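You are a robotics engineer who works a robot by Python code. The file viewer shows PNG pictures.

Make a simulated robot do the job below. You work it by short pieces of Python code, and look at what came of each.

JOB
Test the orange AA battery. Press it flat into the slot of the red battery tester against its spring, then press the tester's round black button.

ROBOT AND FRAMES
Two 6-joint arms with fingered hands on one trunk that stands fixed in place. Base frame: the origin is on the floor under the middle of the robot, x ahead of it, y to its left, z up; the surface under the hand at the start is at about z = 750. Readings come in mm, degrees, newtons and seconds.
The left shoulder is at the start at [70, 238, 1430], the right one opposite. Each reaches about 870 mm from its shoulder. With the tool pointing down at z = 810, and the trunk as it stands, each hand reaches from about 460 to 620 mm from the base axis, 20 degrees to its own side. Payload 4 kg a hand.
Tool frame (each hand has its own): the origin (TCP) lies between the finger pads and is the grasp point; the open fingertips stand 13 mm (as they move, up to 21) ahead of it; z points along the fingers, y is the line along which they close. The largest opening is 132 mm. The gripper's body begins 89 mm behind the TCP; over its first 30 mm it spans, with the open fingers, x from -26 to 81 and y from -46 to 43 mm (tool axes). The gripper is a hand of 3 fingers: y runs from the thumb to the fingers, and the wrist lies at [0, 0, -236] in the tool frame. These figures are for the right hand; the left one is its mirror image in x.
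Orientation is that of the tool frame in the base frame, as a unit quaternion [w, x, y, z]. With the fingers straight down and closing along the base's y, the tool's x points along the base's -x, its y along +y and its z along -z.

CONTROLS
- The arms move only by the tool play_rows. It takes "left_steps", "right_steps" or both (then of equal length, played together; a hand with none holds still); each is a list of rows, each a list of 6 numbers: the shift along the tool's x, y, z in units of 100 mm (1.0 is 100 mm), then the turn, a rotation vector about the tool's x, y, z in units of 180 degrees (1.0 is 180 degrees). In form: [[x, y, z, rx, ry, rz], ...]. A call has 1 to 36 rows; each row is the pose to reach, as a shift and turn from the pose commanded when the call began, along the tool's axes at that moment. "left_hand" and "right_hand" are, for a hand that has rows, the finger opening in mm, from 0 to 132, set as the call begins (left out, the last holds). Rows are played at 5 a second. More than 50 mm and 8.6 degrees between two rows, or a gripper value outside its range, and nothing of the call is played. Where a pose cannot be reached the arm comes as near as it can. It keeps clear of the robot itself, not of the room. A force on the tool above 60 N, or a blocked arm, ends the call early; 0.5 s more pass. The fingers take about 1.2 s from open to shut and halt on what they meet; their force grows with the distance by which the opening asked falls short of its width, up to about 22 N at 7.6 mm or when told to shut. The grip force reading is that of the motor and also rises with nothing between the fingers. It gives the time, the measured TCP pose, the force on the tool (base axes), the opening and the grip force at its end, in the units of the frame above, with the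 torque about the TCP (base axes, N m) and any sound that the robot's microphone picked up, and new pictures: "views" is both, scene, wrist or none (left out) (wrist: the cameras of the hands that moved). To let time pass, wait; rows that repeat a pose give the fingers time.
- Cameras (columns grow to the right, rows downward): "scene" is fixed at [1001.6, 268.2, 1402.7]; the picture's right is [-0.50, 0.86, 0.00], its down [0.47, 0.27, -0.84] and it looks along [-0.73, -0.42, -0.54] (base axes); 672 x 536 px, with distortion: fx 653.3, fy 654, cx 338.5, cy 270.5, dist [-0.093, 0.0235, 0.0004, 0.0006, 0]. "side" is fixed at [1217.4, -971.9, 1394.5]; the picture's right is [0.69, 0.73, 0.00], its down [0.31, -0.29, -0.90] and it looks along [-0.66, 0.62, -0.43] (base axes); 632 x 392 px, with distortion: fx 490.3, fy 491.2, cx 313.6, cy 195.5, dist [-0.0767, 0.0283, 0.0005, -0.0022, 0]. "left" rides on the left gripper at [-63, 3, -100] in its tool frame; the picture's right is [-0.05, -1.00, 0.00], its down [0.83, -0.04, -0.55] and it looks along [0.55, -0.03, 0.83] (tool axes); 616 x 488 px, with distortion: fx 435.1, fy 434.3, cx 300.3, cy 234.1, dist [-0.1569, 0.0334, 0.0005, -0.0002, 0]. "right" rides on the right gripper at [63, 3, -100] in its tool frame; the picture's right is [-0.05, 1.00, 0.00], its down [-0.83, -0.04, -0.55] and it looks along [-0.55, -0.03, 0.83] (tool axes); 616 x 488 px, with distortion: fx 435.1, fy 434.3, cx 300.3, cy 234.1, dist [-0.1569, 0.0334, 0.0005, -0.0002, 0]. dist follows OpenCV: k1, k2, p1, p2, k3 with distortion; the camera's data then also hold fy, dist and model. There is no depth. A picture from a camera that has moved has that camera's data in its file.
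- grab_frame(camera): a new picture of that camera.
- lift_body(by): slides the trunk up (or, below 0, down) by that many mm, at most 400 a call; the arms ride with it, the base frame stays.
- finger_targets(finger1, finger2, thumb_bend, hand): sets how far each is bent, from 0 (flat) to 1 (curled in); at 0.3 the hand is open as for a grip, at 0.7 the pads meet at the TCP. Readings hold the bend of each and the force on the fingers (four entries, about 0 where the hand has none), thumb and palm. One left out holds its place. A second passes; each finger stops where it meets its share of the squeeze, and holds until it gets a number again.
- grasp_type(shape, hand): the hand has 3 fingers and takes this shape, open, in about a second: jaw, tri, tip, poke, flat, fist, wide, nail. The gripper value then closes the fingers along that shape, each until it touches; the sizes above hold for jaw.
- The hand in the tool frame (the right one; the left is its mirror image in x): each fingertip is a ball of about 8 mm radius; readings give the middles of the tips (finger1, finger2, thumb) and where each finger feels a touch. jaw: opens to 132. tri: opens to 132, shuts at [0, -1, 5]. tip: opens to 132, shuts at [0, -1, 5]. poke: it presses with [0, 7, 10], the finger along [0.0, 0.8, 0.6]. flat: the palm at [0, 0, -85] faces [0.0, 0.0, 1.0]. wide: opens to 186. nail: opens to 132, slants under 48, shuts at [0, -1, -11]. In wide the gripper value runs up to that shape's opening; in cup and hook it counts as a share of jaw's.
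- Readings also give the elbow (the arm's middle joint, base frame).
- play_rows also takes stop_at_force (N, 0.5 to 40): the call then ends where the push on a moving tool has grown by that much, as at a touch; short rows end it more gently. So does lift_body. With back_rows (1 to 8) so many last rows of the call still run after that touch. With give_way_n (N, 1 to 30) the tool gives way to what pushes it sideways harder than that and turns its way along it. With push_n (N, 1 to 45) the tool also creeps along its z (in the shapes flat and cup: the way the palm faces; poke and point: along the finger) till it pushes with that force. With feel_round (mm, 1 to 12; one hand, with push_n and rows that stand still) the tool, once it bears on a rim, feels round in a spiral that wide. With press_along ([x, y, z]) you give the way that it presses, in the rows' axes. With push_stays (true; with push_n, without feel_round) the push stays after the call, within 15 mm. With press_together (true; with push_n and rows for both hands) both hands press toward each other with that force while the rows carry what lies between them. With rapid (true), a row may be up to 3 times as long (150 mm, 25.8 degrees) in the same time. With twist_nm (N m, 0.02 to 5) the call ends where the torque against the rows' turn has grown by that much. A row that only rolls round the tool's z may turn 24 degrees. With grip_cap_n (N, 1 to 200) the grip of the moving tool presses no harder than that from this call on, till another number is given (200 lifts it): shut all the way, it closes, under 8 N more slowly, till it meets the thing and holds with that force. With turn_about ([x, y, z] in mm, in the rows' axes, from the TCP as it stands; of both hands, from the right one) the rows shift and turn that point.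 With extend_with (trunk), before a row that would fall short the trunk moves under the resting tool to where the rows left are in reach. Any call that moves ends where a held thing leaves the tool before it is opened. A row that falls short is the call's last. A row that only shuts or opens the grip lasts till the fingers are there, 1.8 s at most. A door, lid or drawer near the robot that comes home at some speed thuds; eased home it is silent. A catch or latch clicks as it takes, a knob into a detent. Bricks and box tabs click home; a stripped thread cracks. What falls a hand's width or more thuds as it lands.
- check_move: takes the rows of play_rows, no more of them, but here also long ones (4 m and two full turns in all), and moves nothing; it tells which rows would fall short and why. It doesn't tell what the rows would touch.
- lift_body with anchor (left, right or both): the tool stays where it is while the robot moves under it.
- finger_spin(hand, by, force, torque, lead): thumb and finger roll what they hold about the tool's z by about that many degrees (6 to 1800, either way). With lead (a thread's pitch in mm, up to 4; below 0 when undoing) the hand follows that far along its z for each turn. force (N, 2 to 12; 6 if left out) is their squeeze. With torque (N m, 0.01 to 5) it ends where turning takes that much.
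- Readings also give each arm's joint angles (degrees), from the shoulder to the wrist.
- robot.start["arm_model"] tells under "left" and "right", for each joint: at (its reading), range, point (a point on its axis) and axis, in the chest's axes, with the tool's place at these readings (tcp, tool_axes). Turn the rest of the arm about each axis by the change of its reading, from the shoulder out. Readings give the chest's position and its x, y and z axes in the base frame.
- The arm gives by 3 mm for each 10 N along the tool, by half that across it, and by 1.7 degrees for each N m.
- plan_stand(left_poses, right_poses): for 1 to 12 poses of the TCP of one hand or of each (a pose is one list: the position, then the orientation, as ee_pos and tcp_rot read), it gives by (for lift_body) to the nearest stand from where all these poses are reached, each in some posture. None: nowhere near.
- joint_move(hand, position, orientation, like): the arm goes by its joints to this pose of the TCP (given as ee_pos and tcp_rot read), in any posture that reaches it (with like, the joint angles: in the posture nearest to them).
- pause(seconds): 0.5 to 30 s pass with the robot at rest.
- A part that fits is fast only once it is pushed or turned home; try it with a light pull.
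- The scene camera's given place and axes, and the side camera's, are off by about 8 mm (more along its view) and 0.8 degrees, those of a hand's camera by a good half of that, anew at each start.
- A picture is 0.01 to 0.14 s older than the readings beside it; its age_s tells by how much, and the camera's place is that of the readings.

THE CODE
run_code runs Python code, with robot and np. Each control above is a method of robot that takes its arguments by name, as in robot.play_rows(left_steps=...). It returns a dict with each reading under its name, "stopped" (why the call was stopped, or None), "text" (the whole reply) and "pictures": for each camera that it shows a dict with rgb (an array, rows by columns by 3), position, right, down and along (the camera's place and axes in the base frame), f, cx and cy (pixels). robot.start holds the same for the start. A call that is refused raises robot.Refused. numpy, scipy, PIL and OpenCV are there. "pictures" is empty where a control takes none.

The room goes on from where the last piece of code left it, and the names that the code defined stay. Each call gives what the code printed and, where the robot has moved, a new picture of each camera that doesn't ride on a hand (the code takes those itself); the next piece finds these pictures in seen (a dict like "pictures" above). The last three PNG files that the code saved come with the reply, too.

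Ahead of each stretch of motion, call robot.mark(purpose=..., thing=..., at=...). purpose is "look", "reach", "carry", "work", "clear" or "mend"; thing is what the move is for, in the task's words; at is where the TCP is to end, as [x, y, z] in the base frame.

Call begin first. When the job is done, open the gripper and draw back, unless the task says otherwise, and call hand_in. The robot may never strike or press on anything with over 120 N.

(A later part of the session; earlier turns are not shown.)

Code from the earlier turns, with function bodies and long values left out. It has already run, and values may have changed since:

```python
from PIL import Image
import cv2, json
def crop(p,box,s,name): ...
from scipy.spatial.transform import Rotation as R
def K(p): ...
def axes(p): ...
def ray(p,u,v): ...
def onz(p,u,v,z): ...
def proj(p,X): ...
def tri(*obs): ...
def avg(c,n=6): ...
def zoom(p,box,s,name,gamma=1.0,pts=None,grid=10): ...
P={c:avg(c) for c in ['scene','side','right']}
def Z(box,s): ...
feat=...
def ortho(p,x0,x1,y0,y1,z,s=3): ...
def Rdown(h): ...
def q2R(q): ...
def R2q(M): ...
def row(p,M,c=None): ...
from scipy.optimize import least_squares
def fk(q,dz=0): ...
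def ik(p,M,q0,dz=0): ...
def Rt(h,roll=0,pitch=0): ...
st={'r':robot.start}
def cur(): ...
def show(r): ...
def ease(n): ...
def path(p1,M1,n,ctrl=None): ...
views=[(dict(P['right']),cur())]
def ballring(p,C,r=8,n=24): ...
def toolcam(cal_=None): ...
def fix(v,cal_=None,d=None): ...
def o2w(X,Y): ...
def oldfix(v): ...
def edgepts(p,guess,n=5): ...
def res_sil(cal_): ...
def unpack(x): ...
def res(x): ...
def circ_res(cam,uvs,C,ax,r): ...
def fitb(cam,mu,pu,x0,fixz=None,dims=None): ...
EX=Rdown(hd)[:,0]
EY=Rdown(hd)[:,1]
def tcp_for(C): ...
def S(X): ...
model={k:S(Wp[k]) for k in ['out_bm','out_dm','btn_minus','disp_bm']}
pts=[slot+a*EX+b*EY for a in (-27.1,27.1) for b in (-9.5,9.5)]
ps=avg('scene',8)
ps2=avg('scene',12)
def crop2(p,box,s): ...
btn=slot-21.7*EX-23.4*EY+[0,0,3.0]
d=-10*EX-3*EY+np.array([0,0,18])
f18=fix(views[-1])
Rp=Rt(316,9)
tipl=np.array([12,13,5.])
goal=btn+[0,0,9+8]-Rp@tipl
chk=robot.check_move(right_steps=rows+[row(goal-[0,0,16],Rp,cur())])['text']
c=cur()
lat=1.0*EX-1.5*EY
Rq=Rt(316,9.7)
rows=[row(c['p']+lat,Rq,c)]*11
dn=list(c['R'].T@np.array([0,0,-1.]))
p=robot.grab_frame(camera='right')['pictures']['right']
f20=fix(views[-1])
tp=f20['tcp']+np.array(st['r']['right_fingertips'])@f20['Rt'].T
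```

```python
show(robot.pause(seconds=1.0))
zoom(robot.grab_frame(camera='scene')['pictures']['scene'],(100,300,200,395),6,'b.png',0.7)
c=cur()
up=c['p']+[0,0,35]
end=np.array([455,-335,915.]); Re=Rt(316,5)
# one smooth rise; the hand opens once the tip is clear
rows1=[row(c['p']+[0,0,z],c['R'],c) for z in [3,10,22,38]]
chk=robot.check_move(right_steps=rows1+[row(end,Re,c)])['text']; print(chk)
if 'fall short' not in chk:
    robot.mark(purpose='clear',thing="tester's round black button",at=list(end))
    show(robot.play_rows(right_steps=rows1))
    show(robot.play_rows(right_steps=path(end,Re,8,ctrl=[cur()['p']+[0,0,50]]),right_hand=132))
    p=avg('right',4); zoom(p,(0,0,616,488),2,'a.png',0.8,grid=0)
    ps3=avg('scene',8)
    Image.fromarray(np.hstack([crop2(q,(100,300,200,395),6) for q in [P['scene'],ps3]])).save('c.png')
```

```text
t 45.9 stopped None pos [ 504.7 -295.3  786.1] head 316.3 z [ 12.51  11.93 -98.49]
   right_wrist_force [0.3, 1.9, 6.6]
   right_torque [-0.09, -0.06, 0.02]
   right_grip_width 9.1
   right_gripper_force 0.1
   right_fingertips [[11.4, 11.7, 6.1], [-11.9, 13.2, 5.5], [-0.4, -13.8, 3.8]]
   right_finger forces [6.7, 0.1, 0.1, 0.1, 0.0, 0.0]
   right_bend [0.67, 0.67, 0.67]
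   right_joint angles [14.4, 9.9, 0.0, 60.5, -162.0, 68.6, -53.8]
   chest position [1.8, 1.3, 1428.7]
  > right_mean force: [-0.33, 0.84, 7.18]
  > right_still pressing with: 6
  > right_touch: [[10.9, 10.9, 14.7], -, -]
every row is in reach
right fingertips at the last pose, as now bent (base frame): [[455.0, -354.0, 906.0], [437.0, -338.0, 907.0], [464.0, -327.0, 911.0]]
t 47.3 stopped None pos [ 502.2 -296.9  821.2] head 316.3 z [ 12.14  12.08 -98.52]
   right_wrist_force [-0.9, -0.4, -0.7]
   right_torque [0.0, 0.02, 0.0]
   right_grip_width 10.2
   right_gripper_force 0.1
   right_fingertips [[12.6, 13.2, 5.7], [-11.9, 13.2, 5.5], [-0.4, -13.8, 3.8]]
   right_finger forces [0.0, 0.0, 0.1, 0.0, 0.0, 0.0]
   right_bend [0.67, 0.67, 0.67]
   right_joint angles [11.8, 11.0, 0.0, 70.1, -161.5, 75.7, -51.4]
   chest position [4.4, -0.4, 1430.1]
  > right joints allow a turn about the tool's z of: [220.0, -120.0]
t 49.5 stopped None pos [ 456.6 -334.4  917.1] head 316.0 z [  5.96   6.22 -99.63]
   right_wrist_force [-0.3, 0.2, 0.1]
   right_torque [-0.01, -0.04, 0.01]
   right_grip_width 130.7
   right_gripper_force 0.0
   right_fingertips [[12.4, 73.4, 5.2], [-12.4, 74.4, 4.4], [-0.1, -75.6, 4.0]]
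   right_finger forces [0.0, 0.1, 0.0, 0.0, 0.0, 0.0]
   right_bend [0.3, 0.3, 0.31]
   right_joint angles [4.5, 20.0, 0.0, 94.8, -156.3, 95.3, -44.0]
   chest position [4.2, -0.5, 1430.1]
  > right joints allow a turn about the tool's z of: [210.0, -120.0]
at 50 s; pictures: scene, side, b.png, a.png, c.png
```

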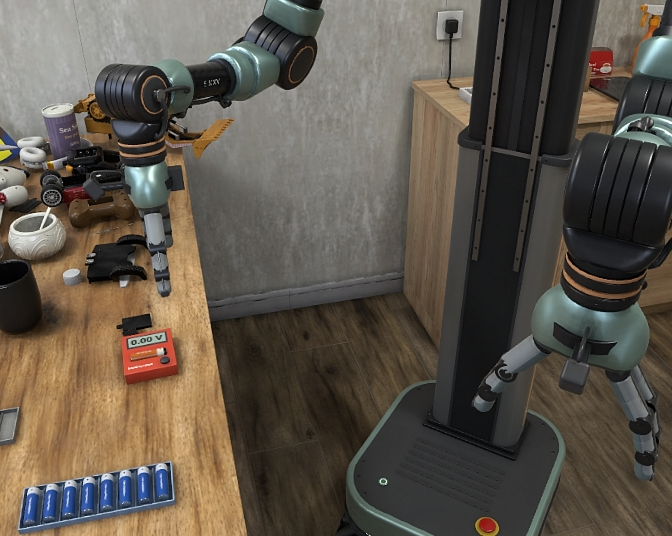

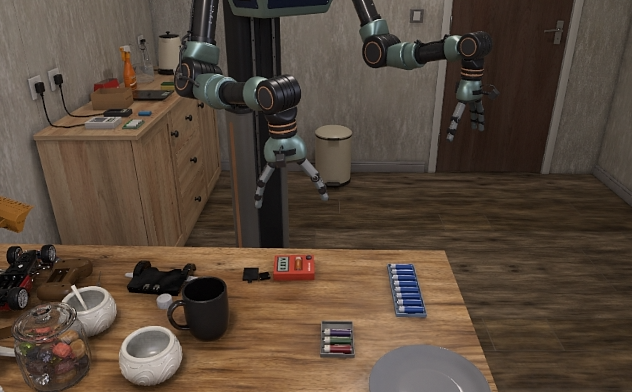

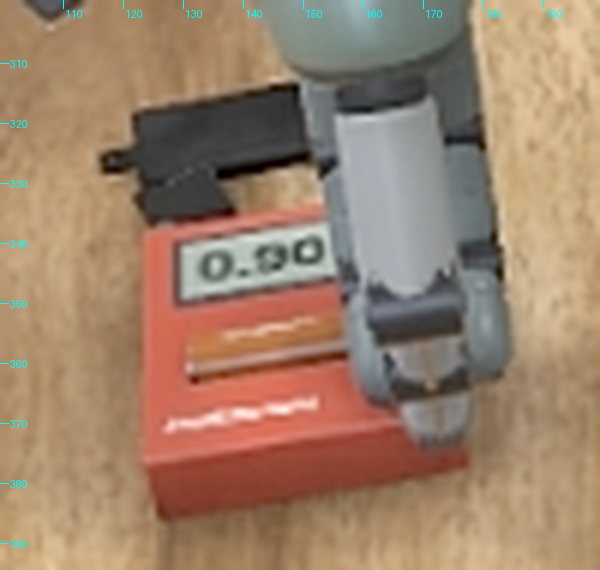

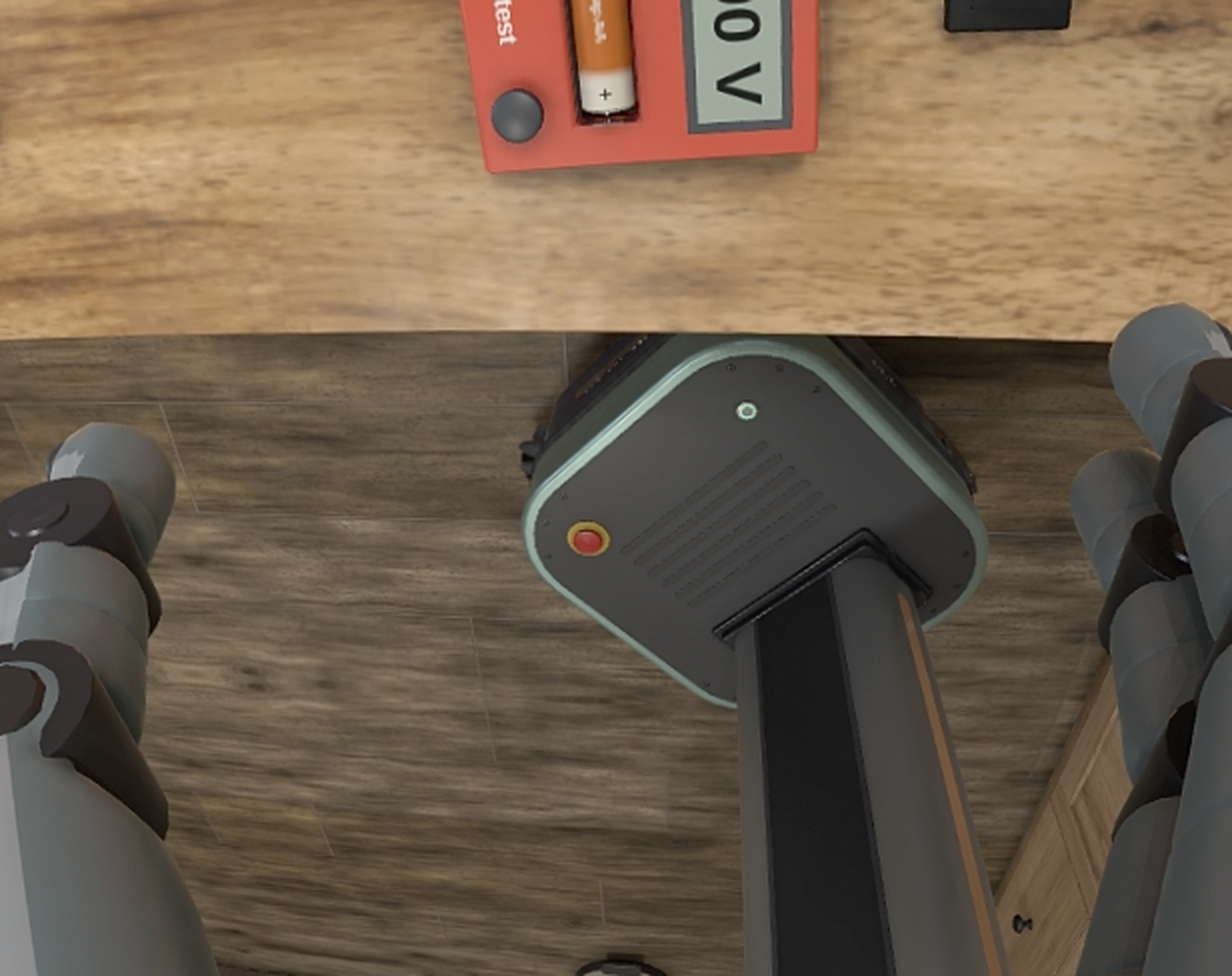

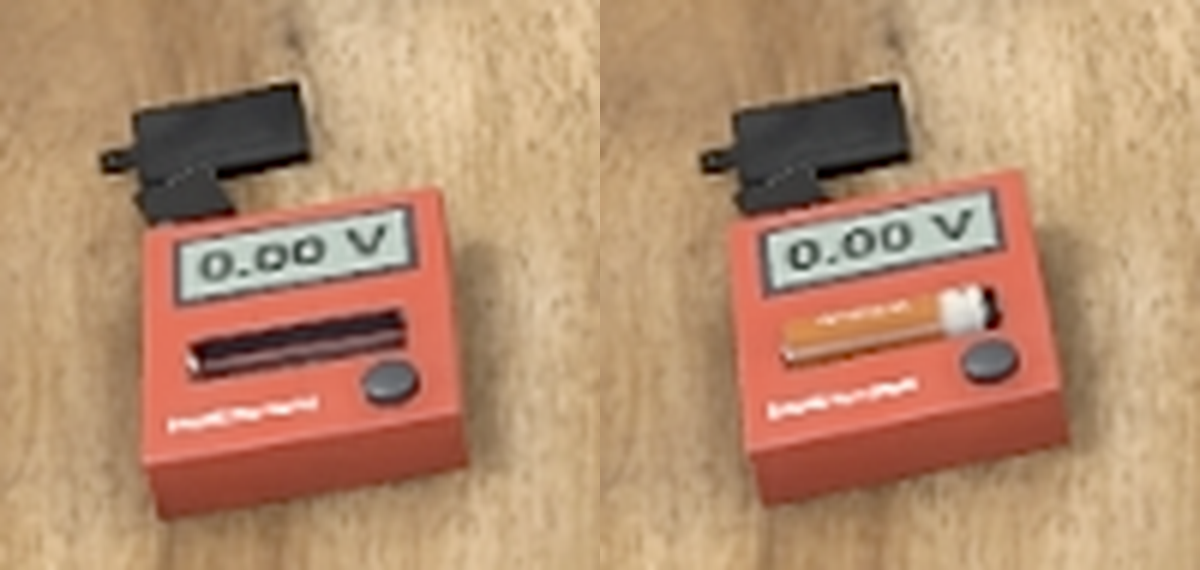

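```python
p=avg('right',10); views.append((p,cur())); f21=fix(views[-1])
zoom(p,(235,0,345,90),10,'a.png',0.7)
ps3=avg('scene',16); pd3=avg('side',16)
Image.fromarray(np.vstack([crop2(ps,(122,344,176,368),18),crop2(ps2,(122,344,176,368),18),crop2(ps3,(122,341,176,365),18)])).save('b.png')
zoom(pd3,(265,245,330,290),16,'c.png',0.7)
a=onz(f21,487/2,173/2,771.5); b=onz(f21,818/2,151/2,771.5); print(S(a),S(b),model['btn_plus'],np.degrees(np.arctan2((b-a)@EX,(b-a)@EY)))
```

```text
[-38.23 -25.57  -0.5 ] [-32.95  65.16  -0.5 ] [-37.1  -34.57   0.1 ] 3.3299179352096755
at 50 s; pictures: a.png, b.png, c.png
```

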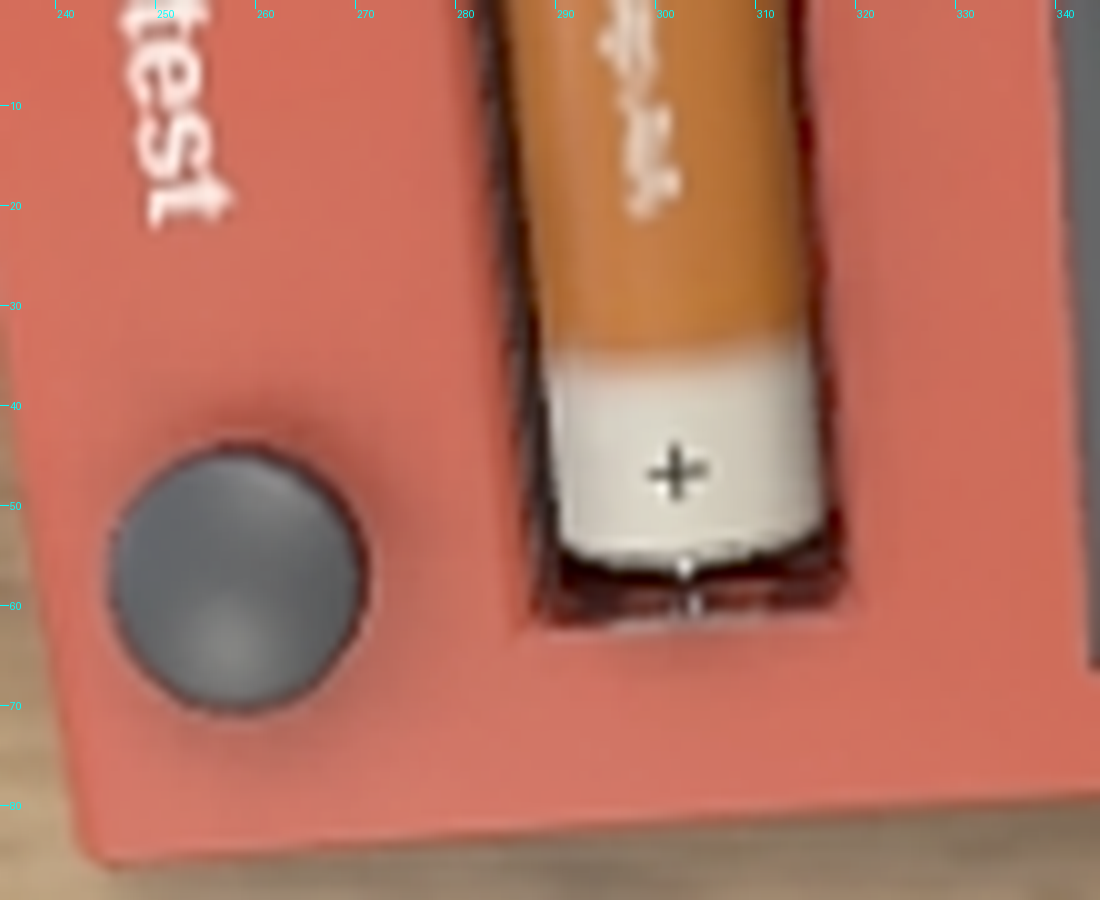

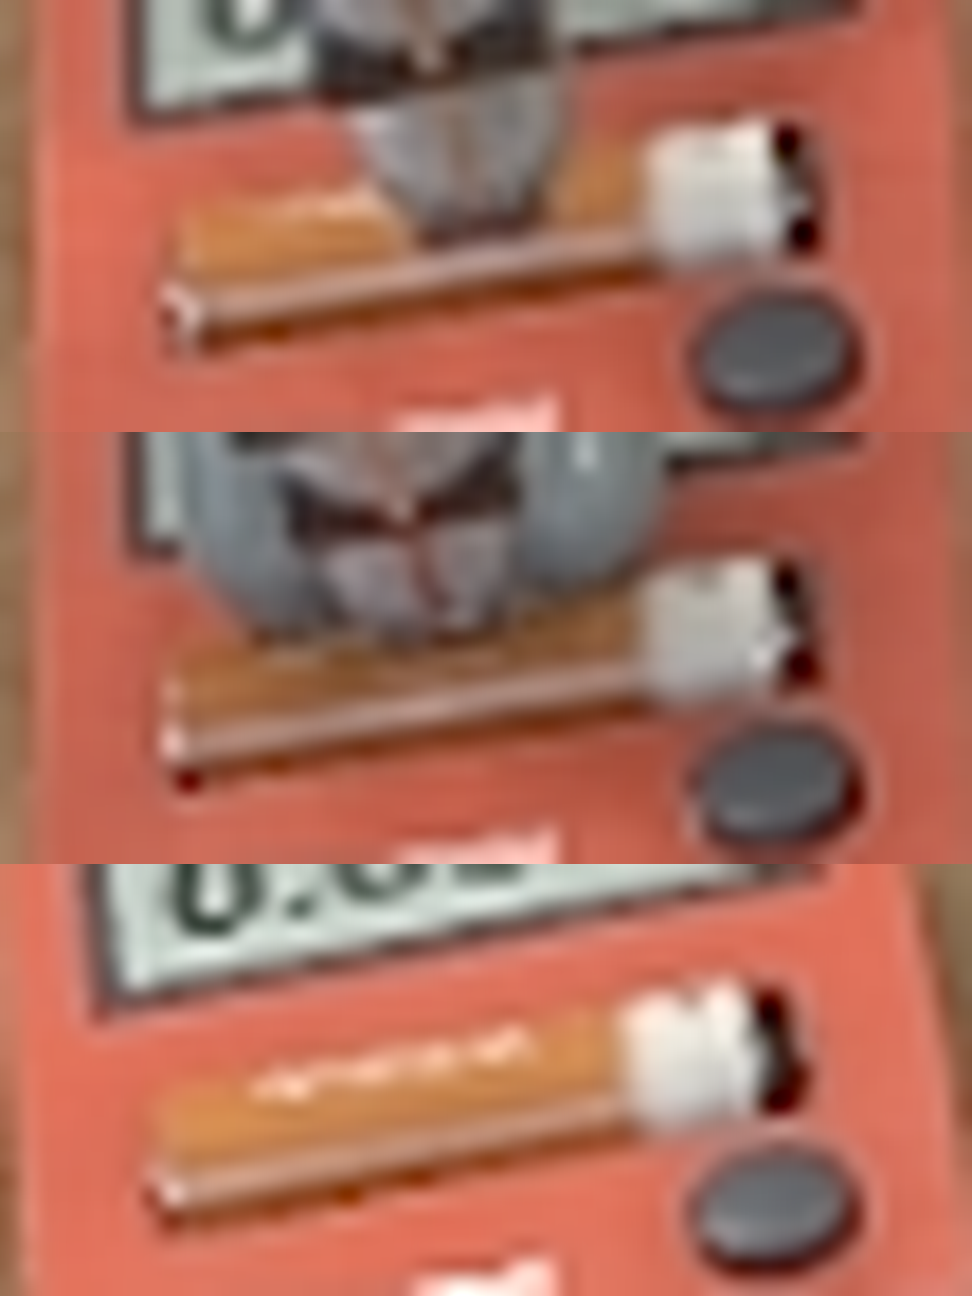

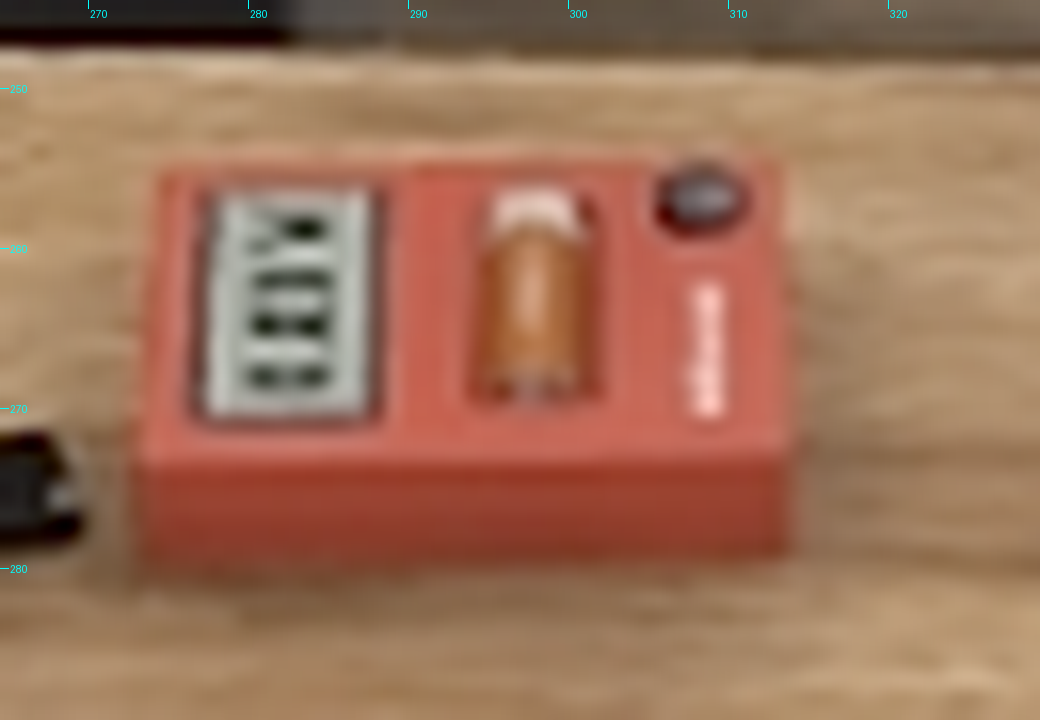

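```python
from scipy.ndimage import map_coordinates, gaussian_filter
ref=P['scene']
# rigid motion of the tester top, fitted on display and lettering (scene camera)
U,V=np.meshgrid(np.arange(122,179,0.125),np.arange(332,380,0.125))
n=cv2.undistortPoints(np.c_[U.ravel(),V.ravel()][:,None,:],K(ref),np.array(ref['dist']))[:,0]
d=np.c_[n,np.ones(len(n))]@axes(ref); o=np.array(ref['position']); X=o+d*((774-o[2])/d[:,2])[:,None]
C=onz(ref,148,357,774); L=np.c_[(X-C)@EX,(X-C)@EY]
mask=(np.abs(L[:,0])<35)&(L[:,1]>-32)&(L[:,1]<52)&((L[:,1]>19)|(L[:,1]<-14))
def warp(p,x,sel=slice(None)):
    Y=(X[sel]-C)@R.from_euler('z',x[2],degrees=True).as_matrix().T+C+[x[0],x[1],0]; uv=proj(p,Y)
    return np.stack([map_coordinates(p['rgb'][...,k].astype(float),[uv[:,1],uv[:,0]],order=3) for k in range(3)],-1)
sel=np.where(mask)[0][::23]
r0=warp(ref,[0,0,0],sel)[:,1]
def f(x):
    w=warp(ps3,x,sel)[:,1]; return (w-w.mean())/w.std()-(r0-r0.mean())/r0.std()
s=least_squares(f,[-4,-6,3],diff_step=1e-2); print(s.x,np.std(s.fun))
ims=[np.clip(warp(q,x).reshape(*U.shape,3),0,255).astype(np.uint8)[100:300] for q,x in [(ps,[0,0,0]),(ps2,[0,0,0]),(ps3,s.x)]]
im=Image.fromarray(np.vstack(ims)); im=im.resize((im.width*2,im.height*2),Image.BICUBIC); im.save('a.png')
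for nm,a in zip(['before press','after press','now'],ims):
    out=[]
    for col in [90,110,300,320]:
        g=a[:,col-6:col+6].astype(float).mean(1); sig=g[:,1]/g[:,0]
        lo=(65 if col<200 else 25); seg=sig[lo:lo+45]; out.append(lo+int(np.argmax(np.diff(gaussian_filter(seg,2)))))
    print(nm,np.array(out)/8)
```

```text
[-3.93 -5.55  3.06] 0.27378735736700416
before press [10.25  9.88  5.75  5.62]
after press [12.25 11.12  6.12  5.75]
now [10.25 10.12  5.88  5.88]
at 50 s; pictures: a.png
```

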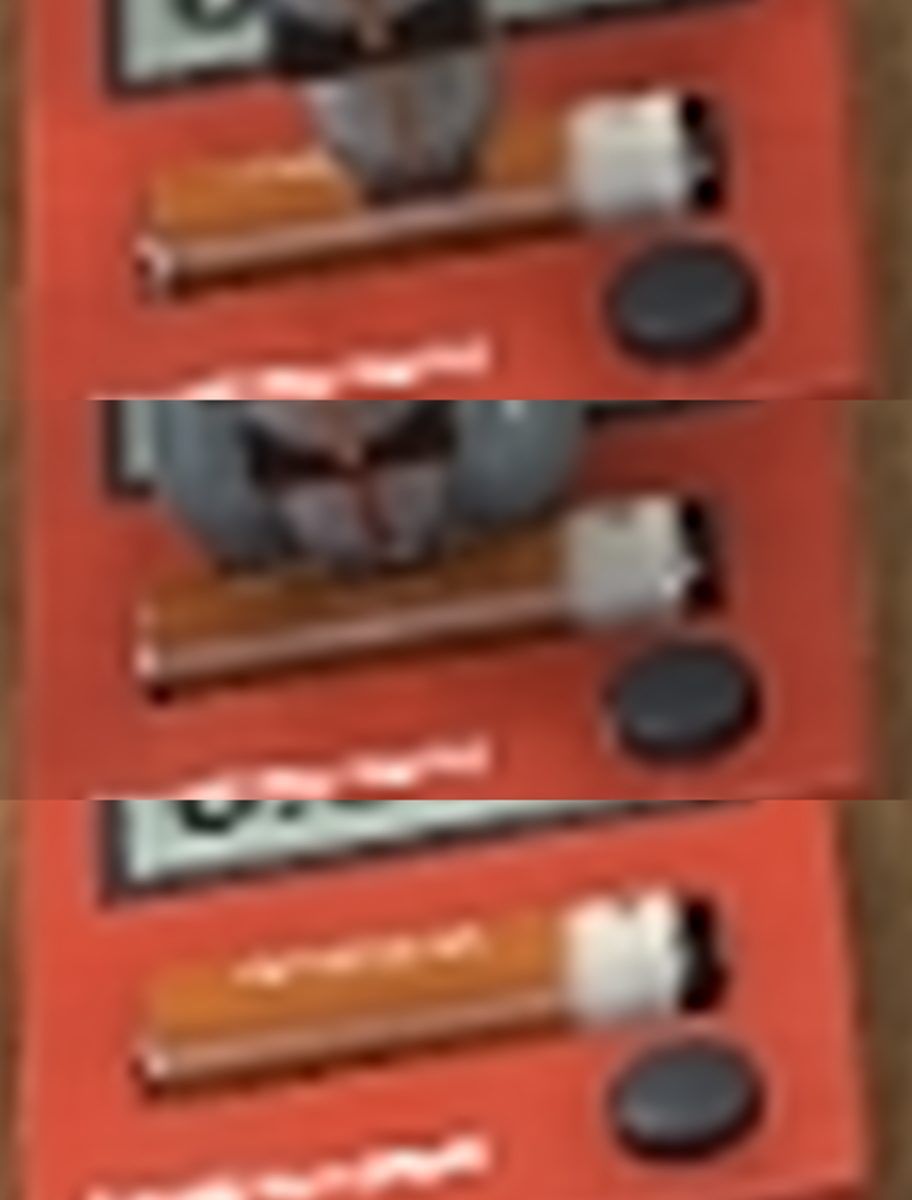

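```python
import os
print(sorted(os.listdir('.')))
old=np.array(Image.open('c.png')); print(old.shape)
# minus end in hand-camera views before and after the press, and now from the side
def edge(p,x):
    a=np.clip(warp(p,x).reshape(*U.shape,3),0,255)[100:300]; out=[]
    for col in [90,100,110,120,135]:
        g=a[:,col-5:col+5].mean(1); sig=(g[:,1]-g[:,2])/g[:,0]
        lo=62; seg=gaussian_filter(sig[lo:lo+55],1.5); h=(seg[:8].mean()+seg[-14:-4].mean())/2; i=np.argmax(seg>h)
        out.append((lo+i-1+(h-seg[i-1])/(seg[i]-seg[i-1]))/8)
    return np.array(out)
for nm,q,x in [('before',ps,[0,0,0]),('after',ps2,[0,0,0]),('now',ps3,s.x)]: print(nm,edge(q,x))
# predicted upper outline of a level cylinder for given axis heights (tester top = 774 in the scene camera's frame)
sm=np.mean([onz(ref,*feat[k][1],774) for k in ['slot_dm','slot_bm','slot_bp','slot_dp']],0)
for h in [-4,-3,-2,-1,0]:
    th=np.linspace(0,np.pi,90); res_=[]
    for ex_ in [22,-19]:
        pts_=sm+ex_*EX+[0,0,h]+7.25*(np.outer(np.cos(th),EY)+np.outer(np.sin(th),[0,0,1])); uv=proj(ref,pts_); i=np.argmin(uv[:,1]+0.16*uv[:,0]); res_.append(((uv[i,0]-122)*8,uv[i,1]-344.5))
    print(h,np.array(res_).round(2).tolist())
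```

```text
['.link', '.mark', '.new', '.shown', 'a.png', 'b.png', 'c.png', 'now.json', 'pics', 'printed.txt']
(720, 1040, 3)
before [10.34 10.33 10.23 10.29 10.4 ]
after [10.36 10.15  9.87  9.95  9.85]
now [10.56 10.41 10.26 10.67 11.17]
-4 [[93.84, 12.03], [316.62, 7.66]]
-3 [[92.9, 11.52], [315.81, 7.14]]
-2 [[91.96, 11.0], [315.01, 6.62]]
-1 [[91.02, 10.48], [314.2, 6.1]]
0 [[90.08, 9.96], [313.39, 5.59]]
at 50 s; pictures: none, as the robot has not moved
```

Request:
hand_in()

```text
Handed in.
```

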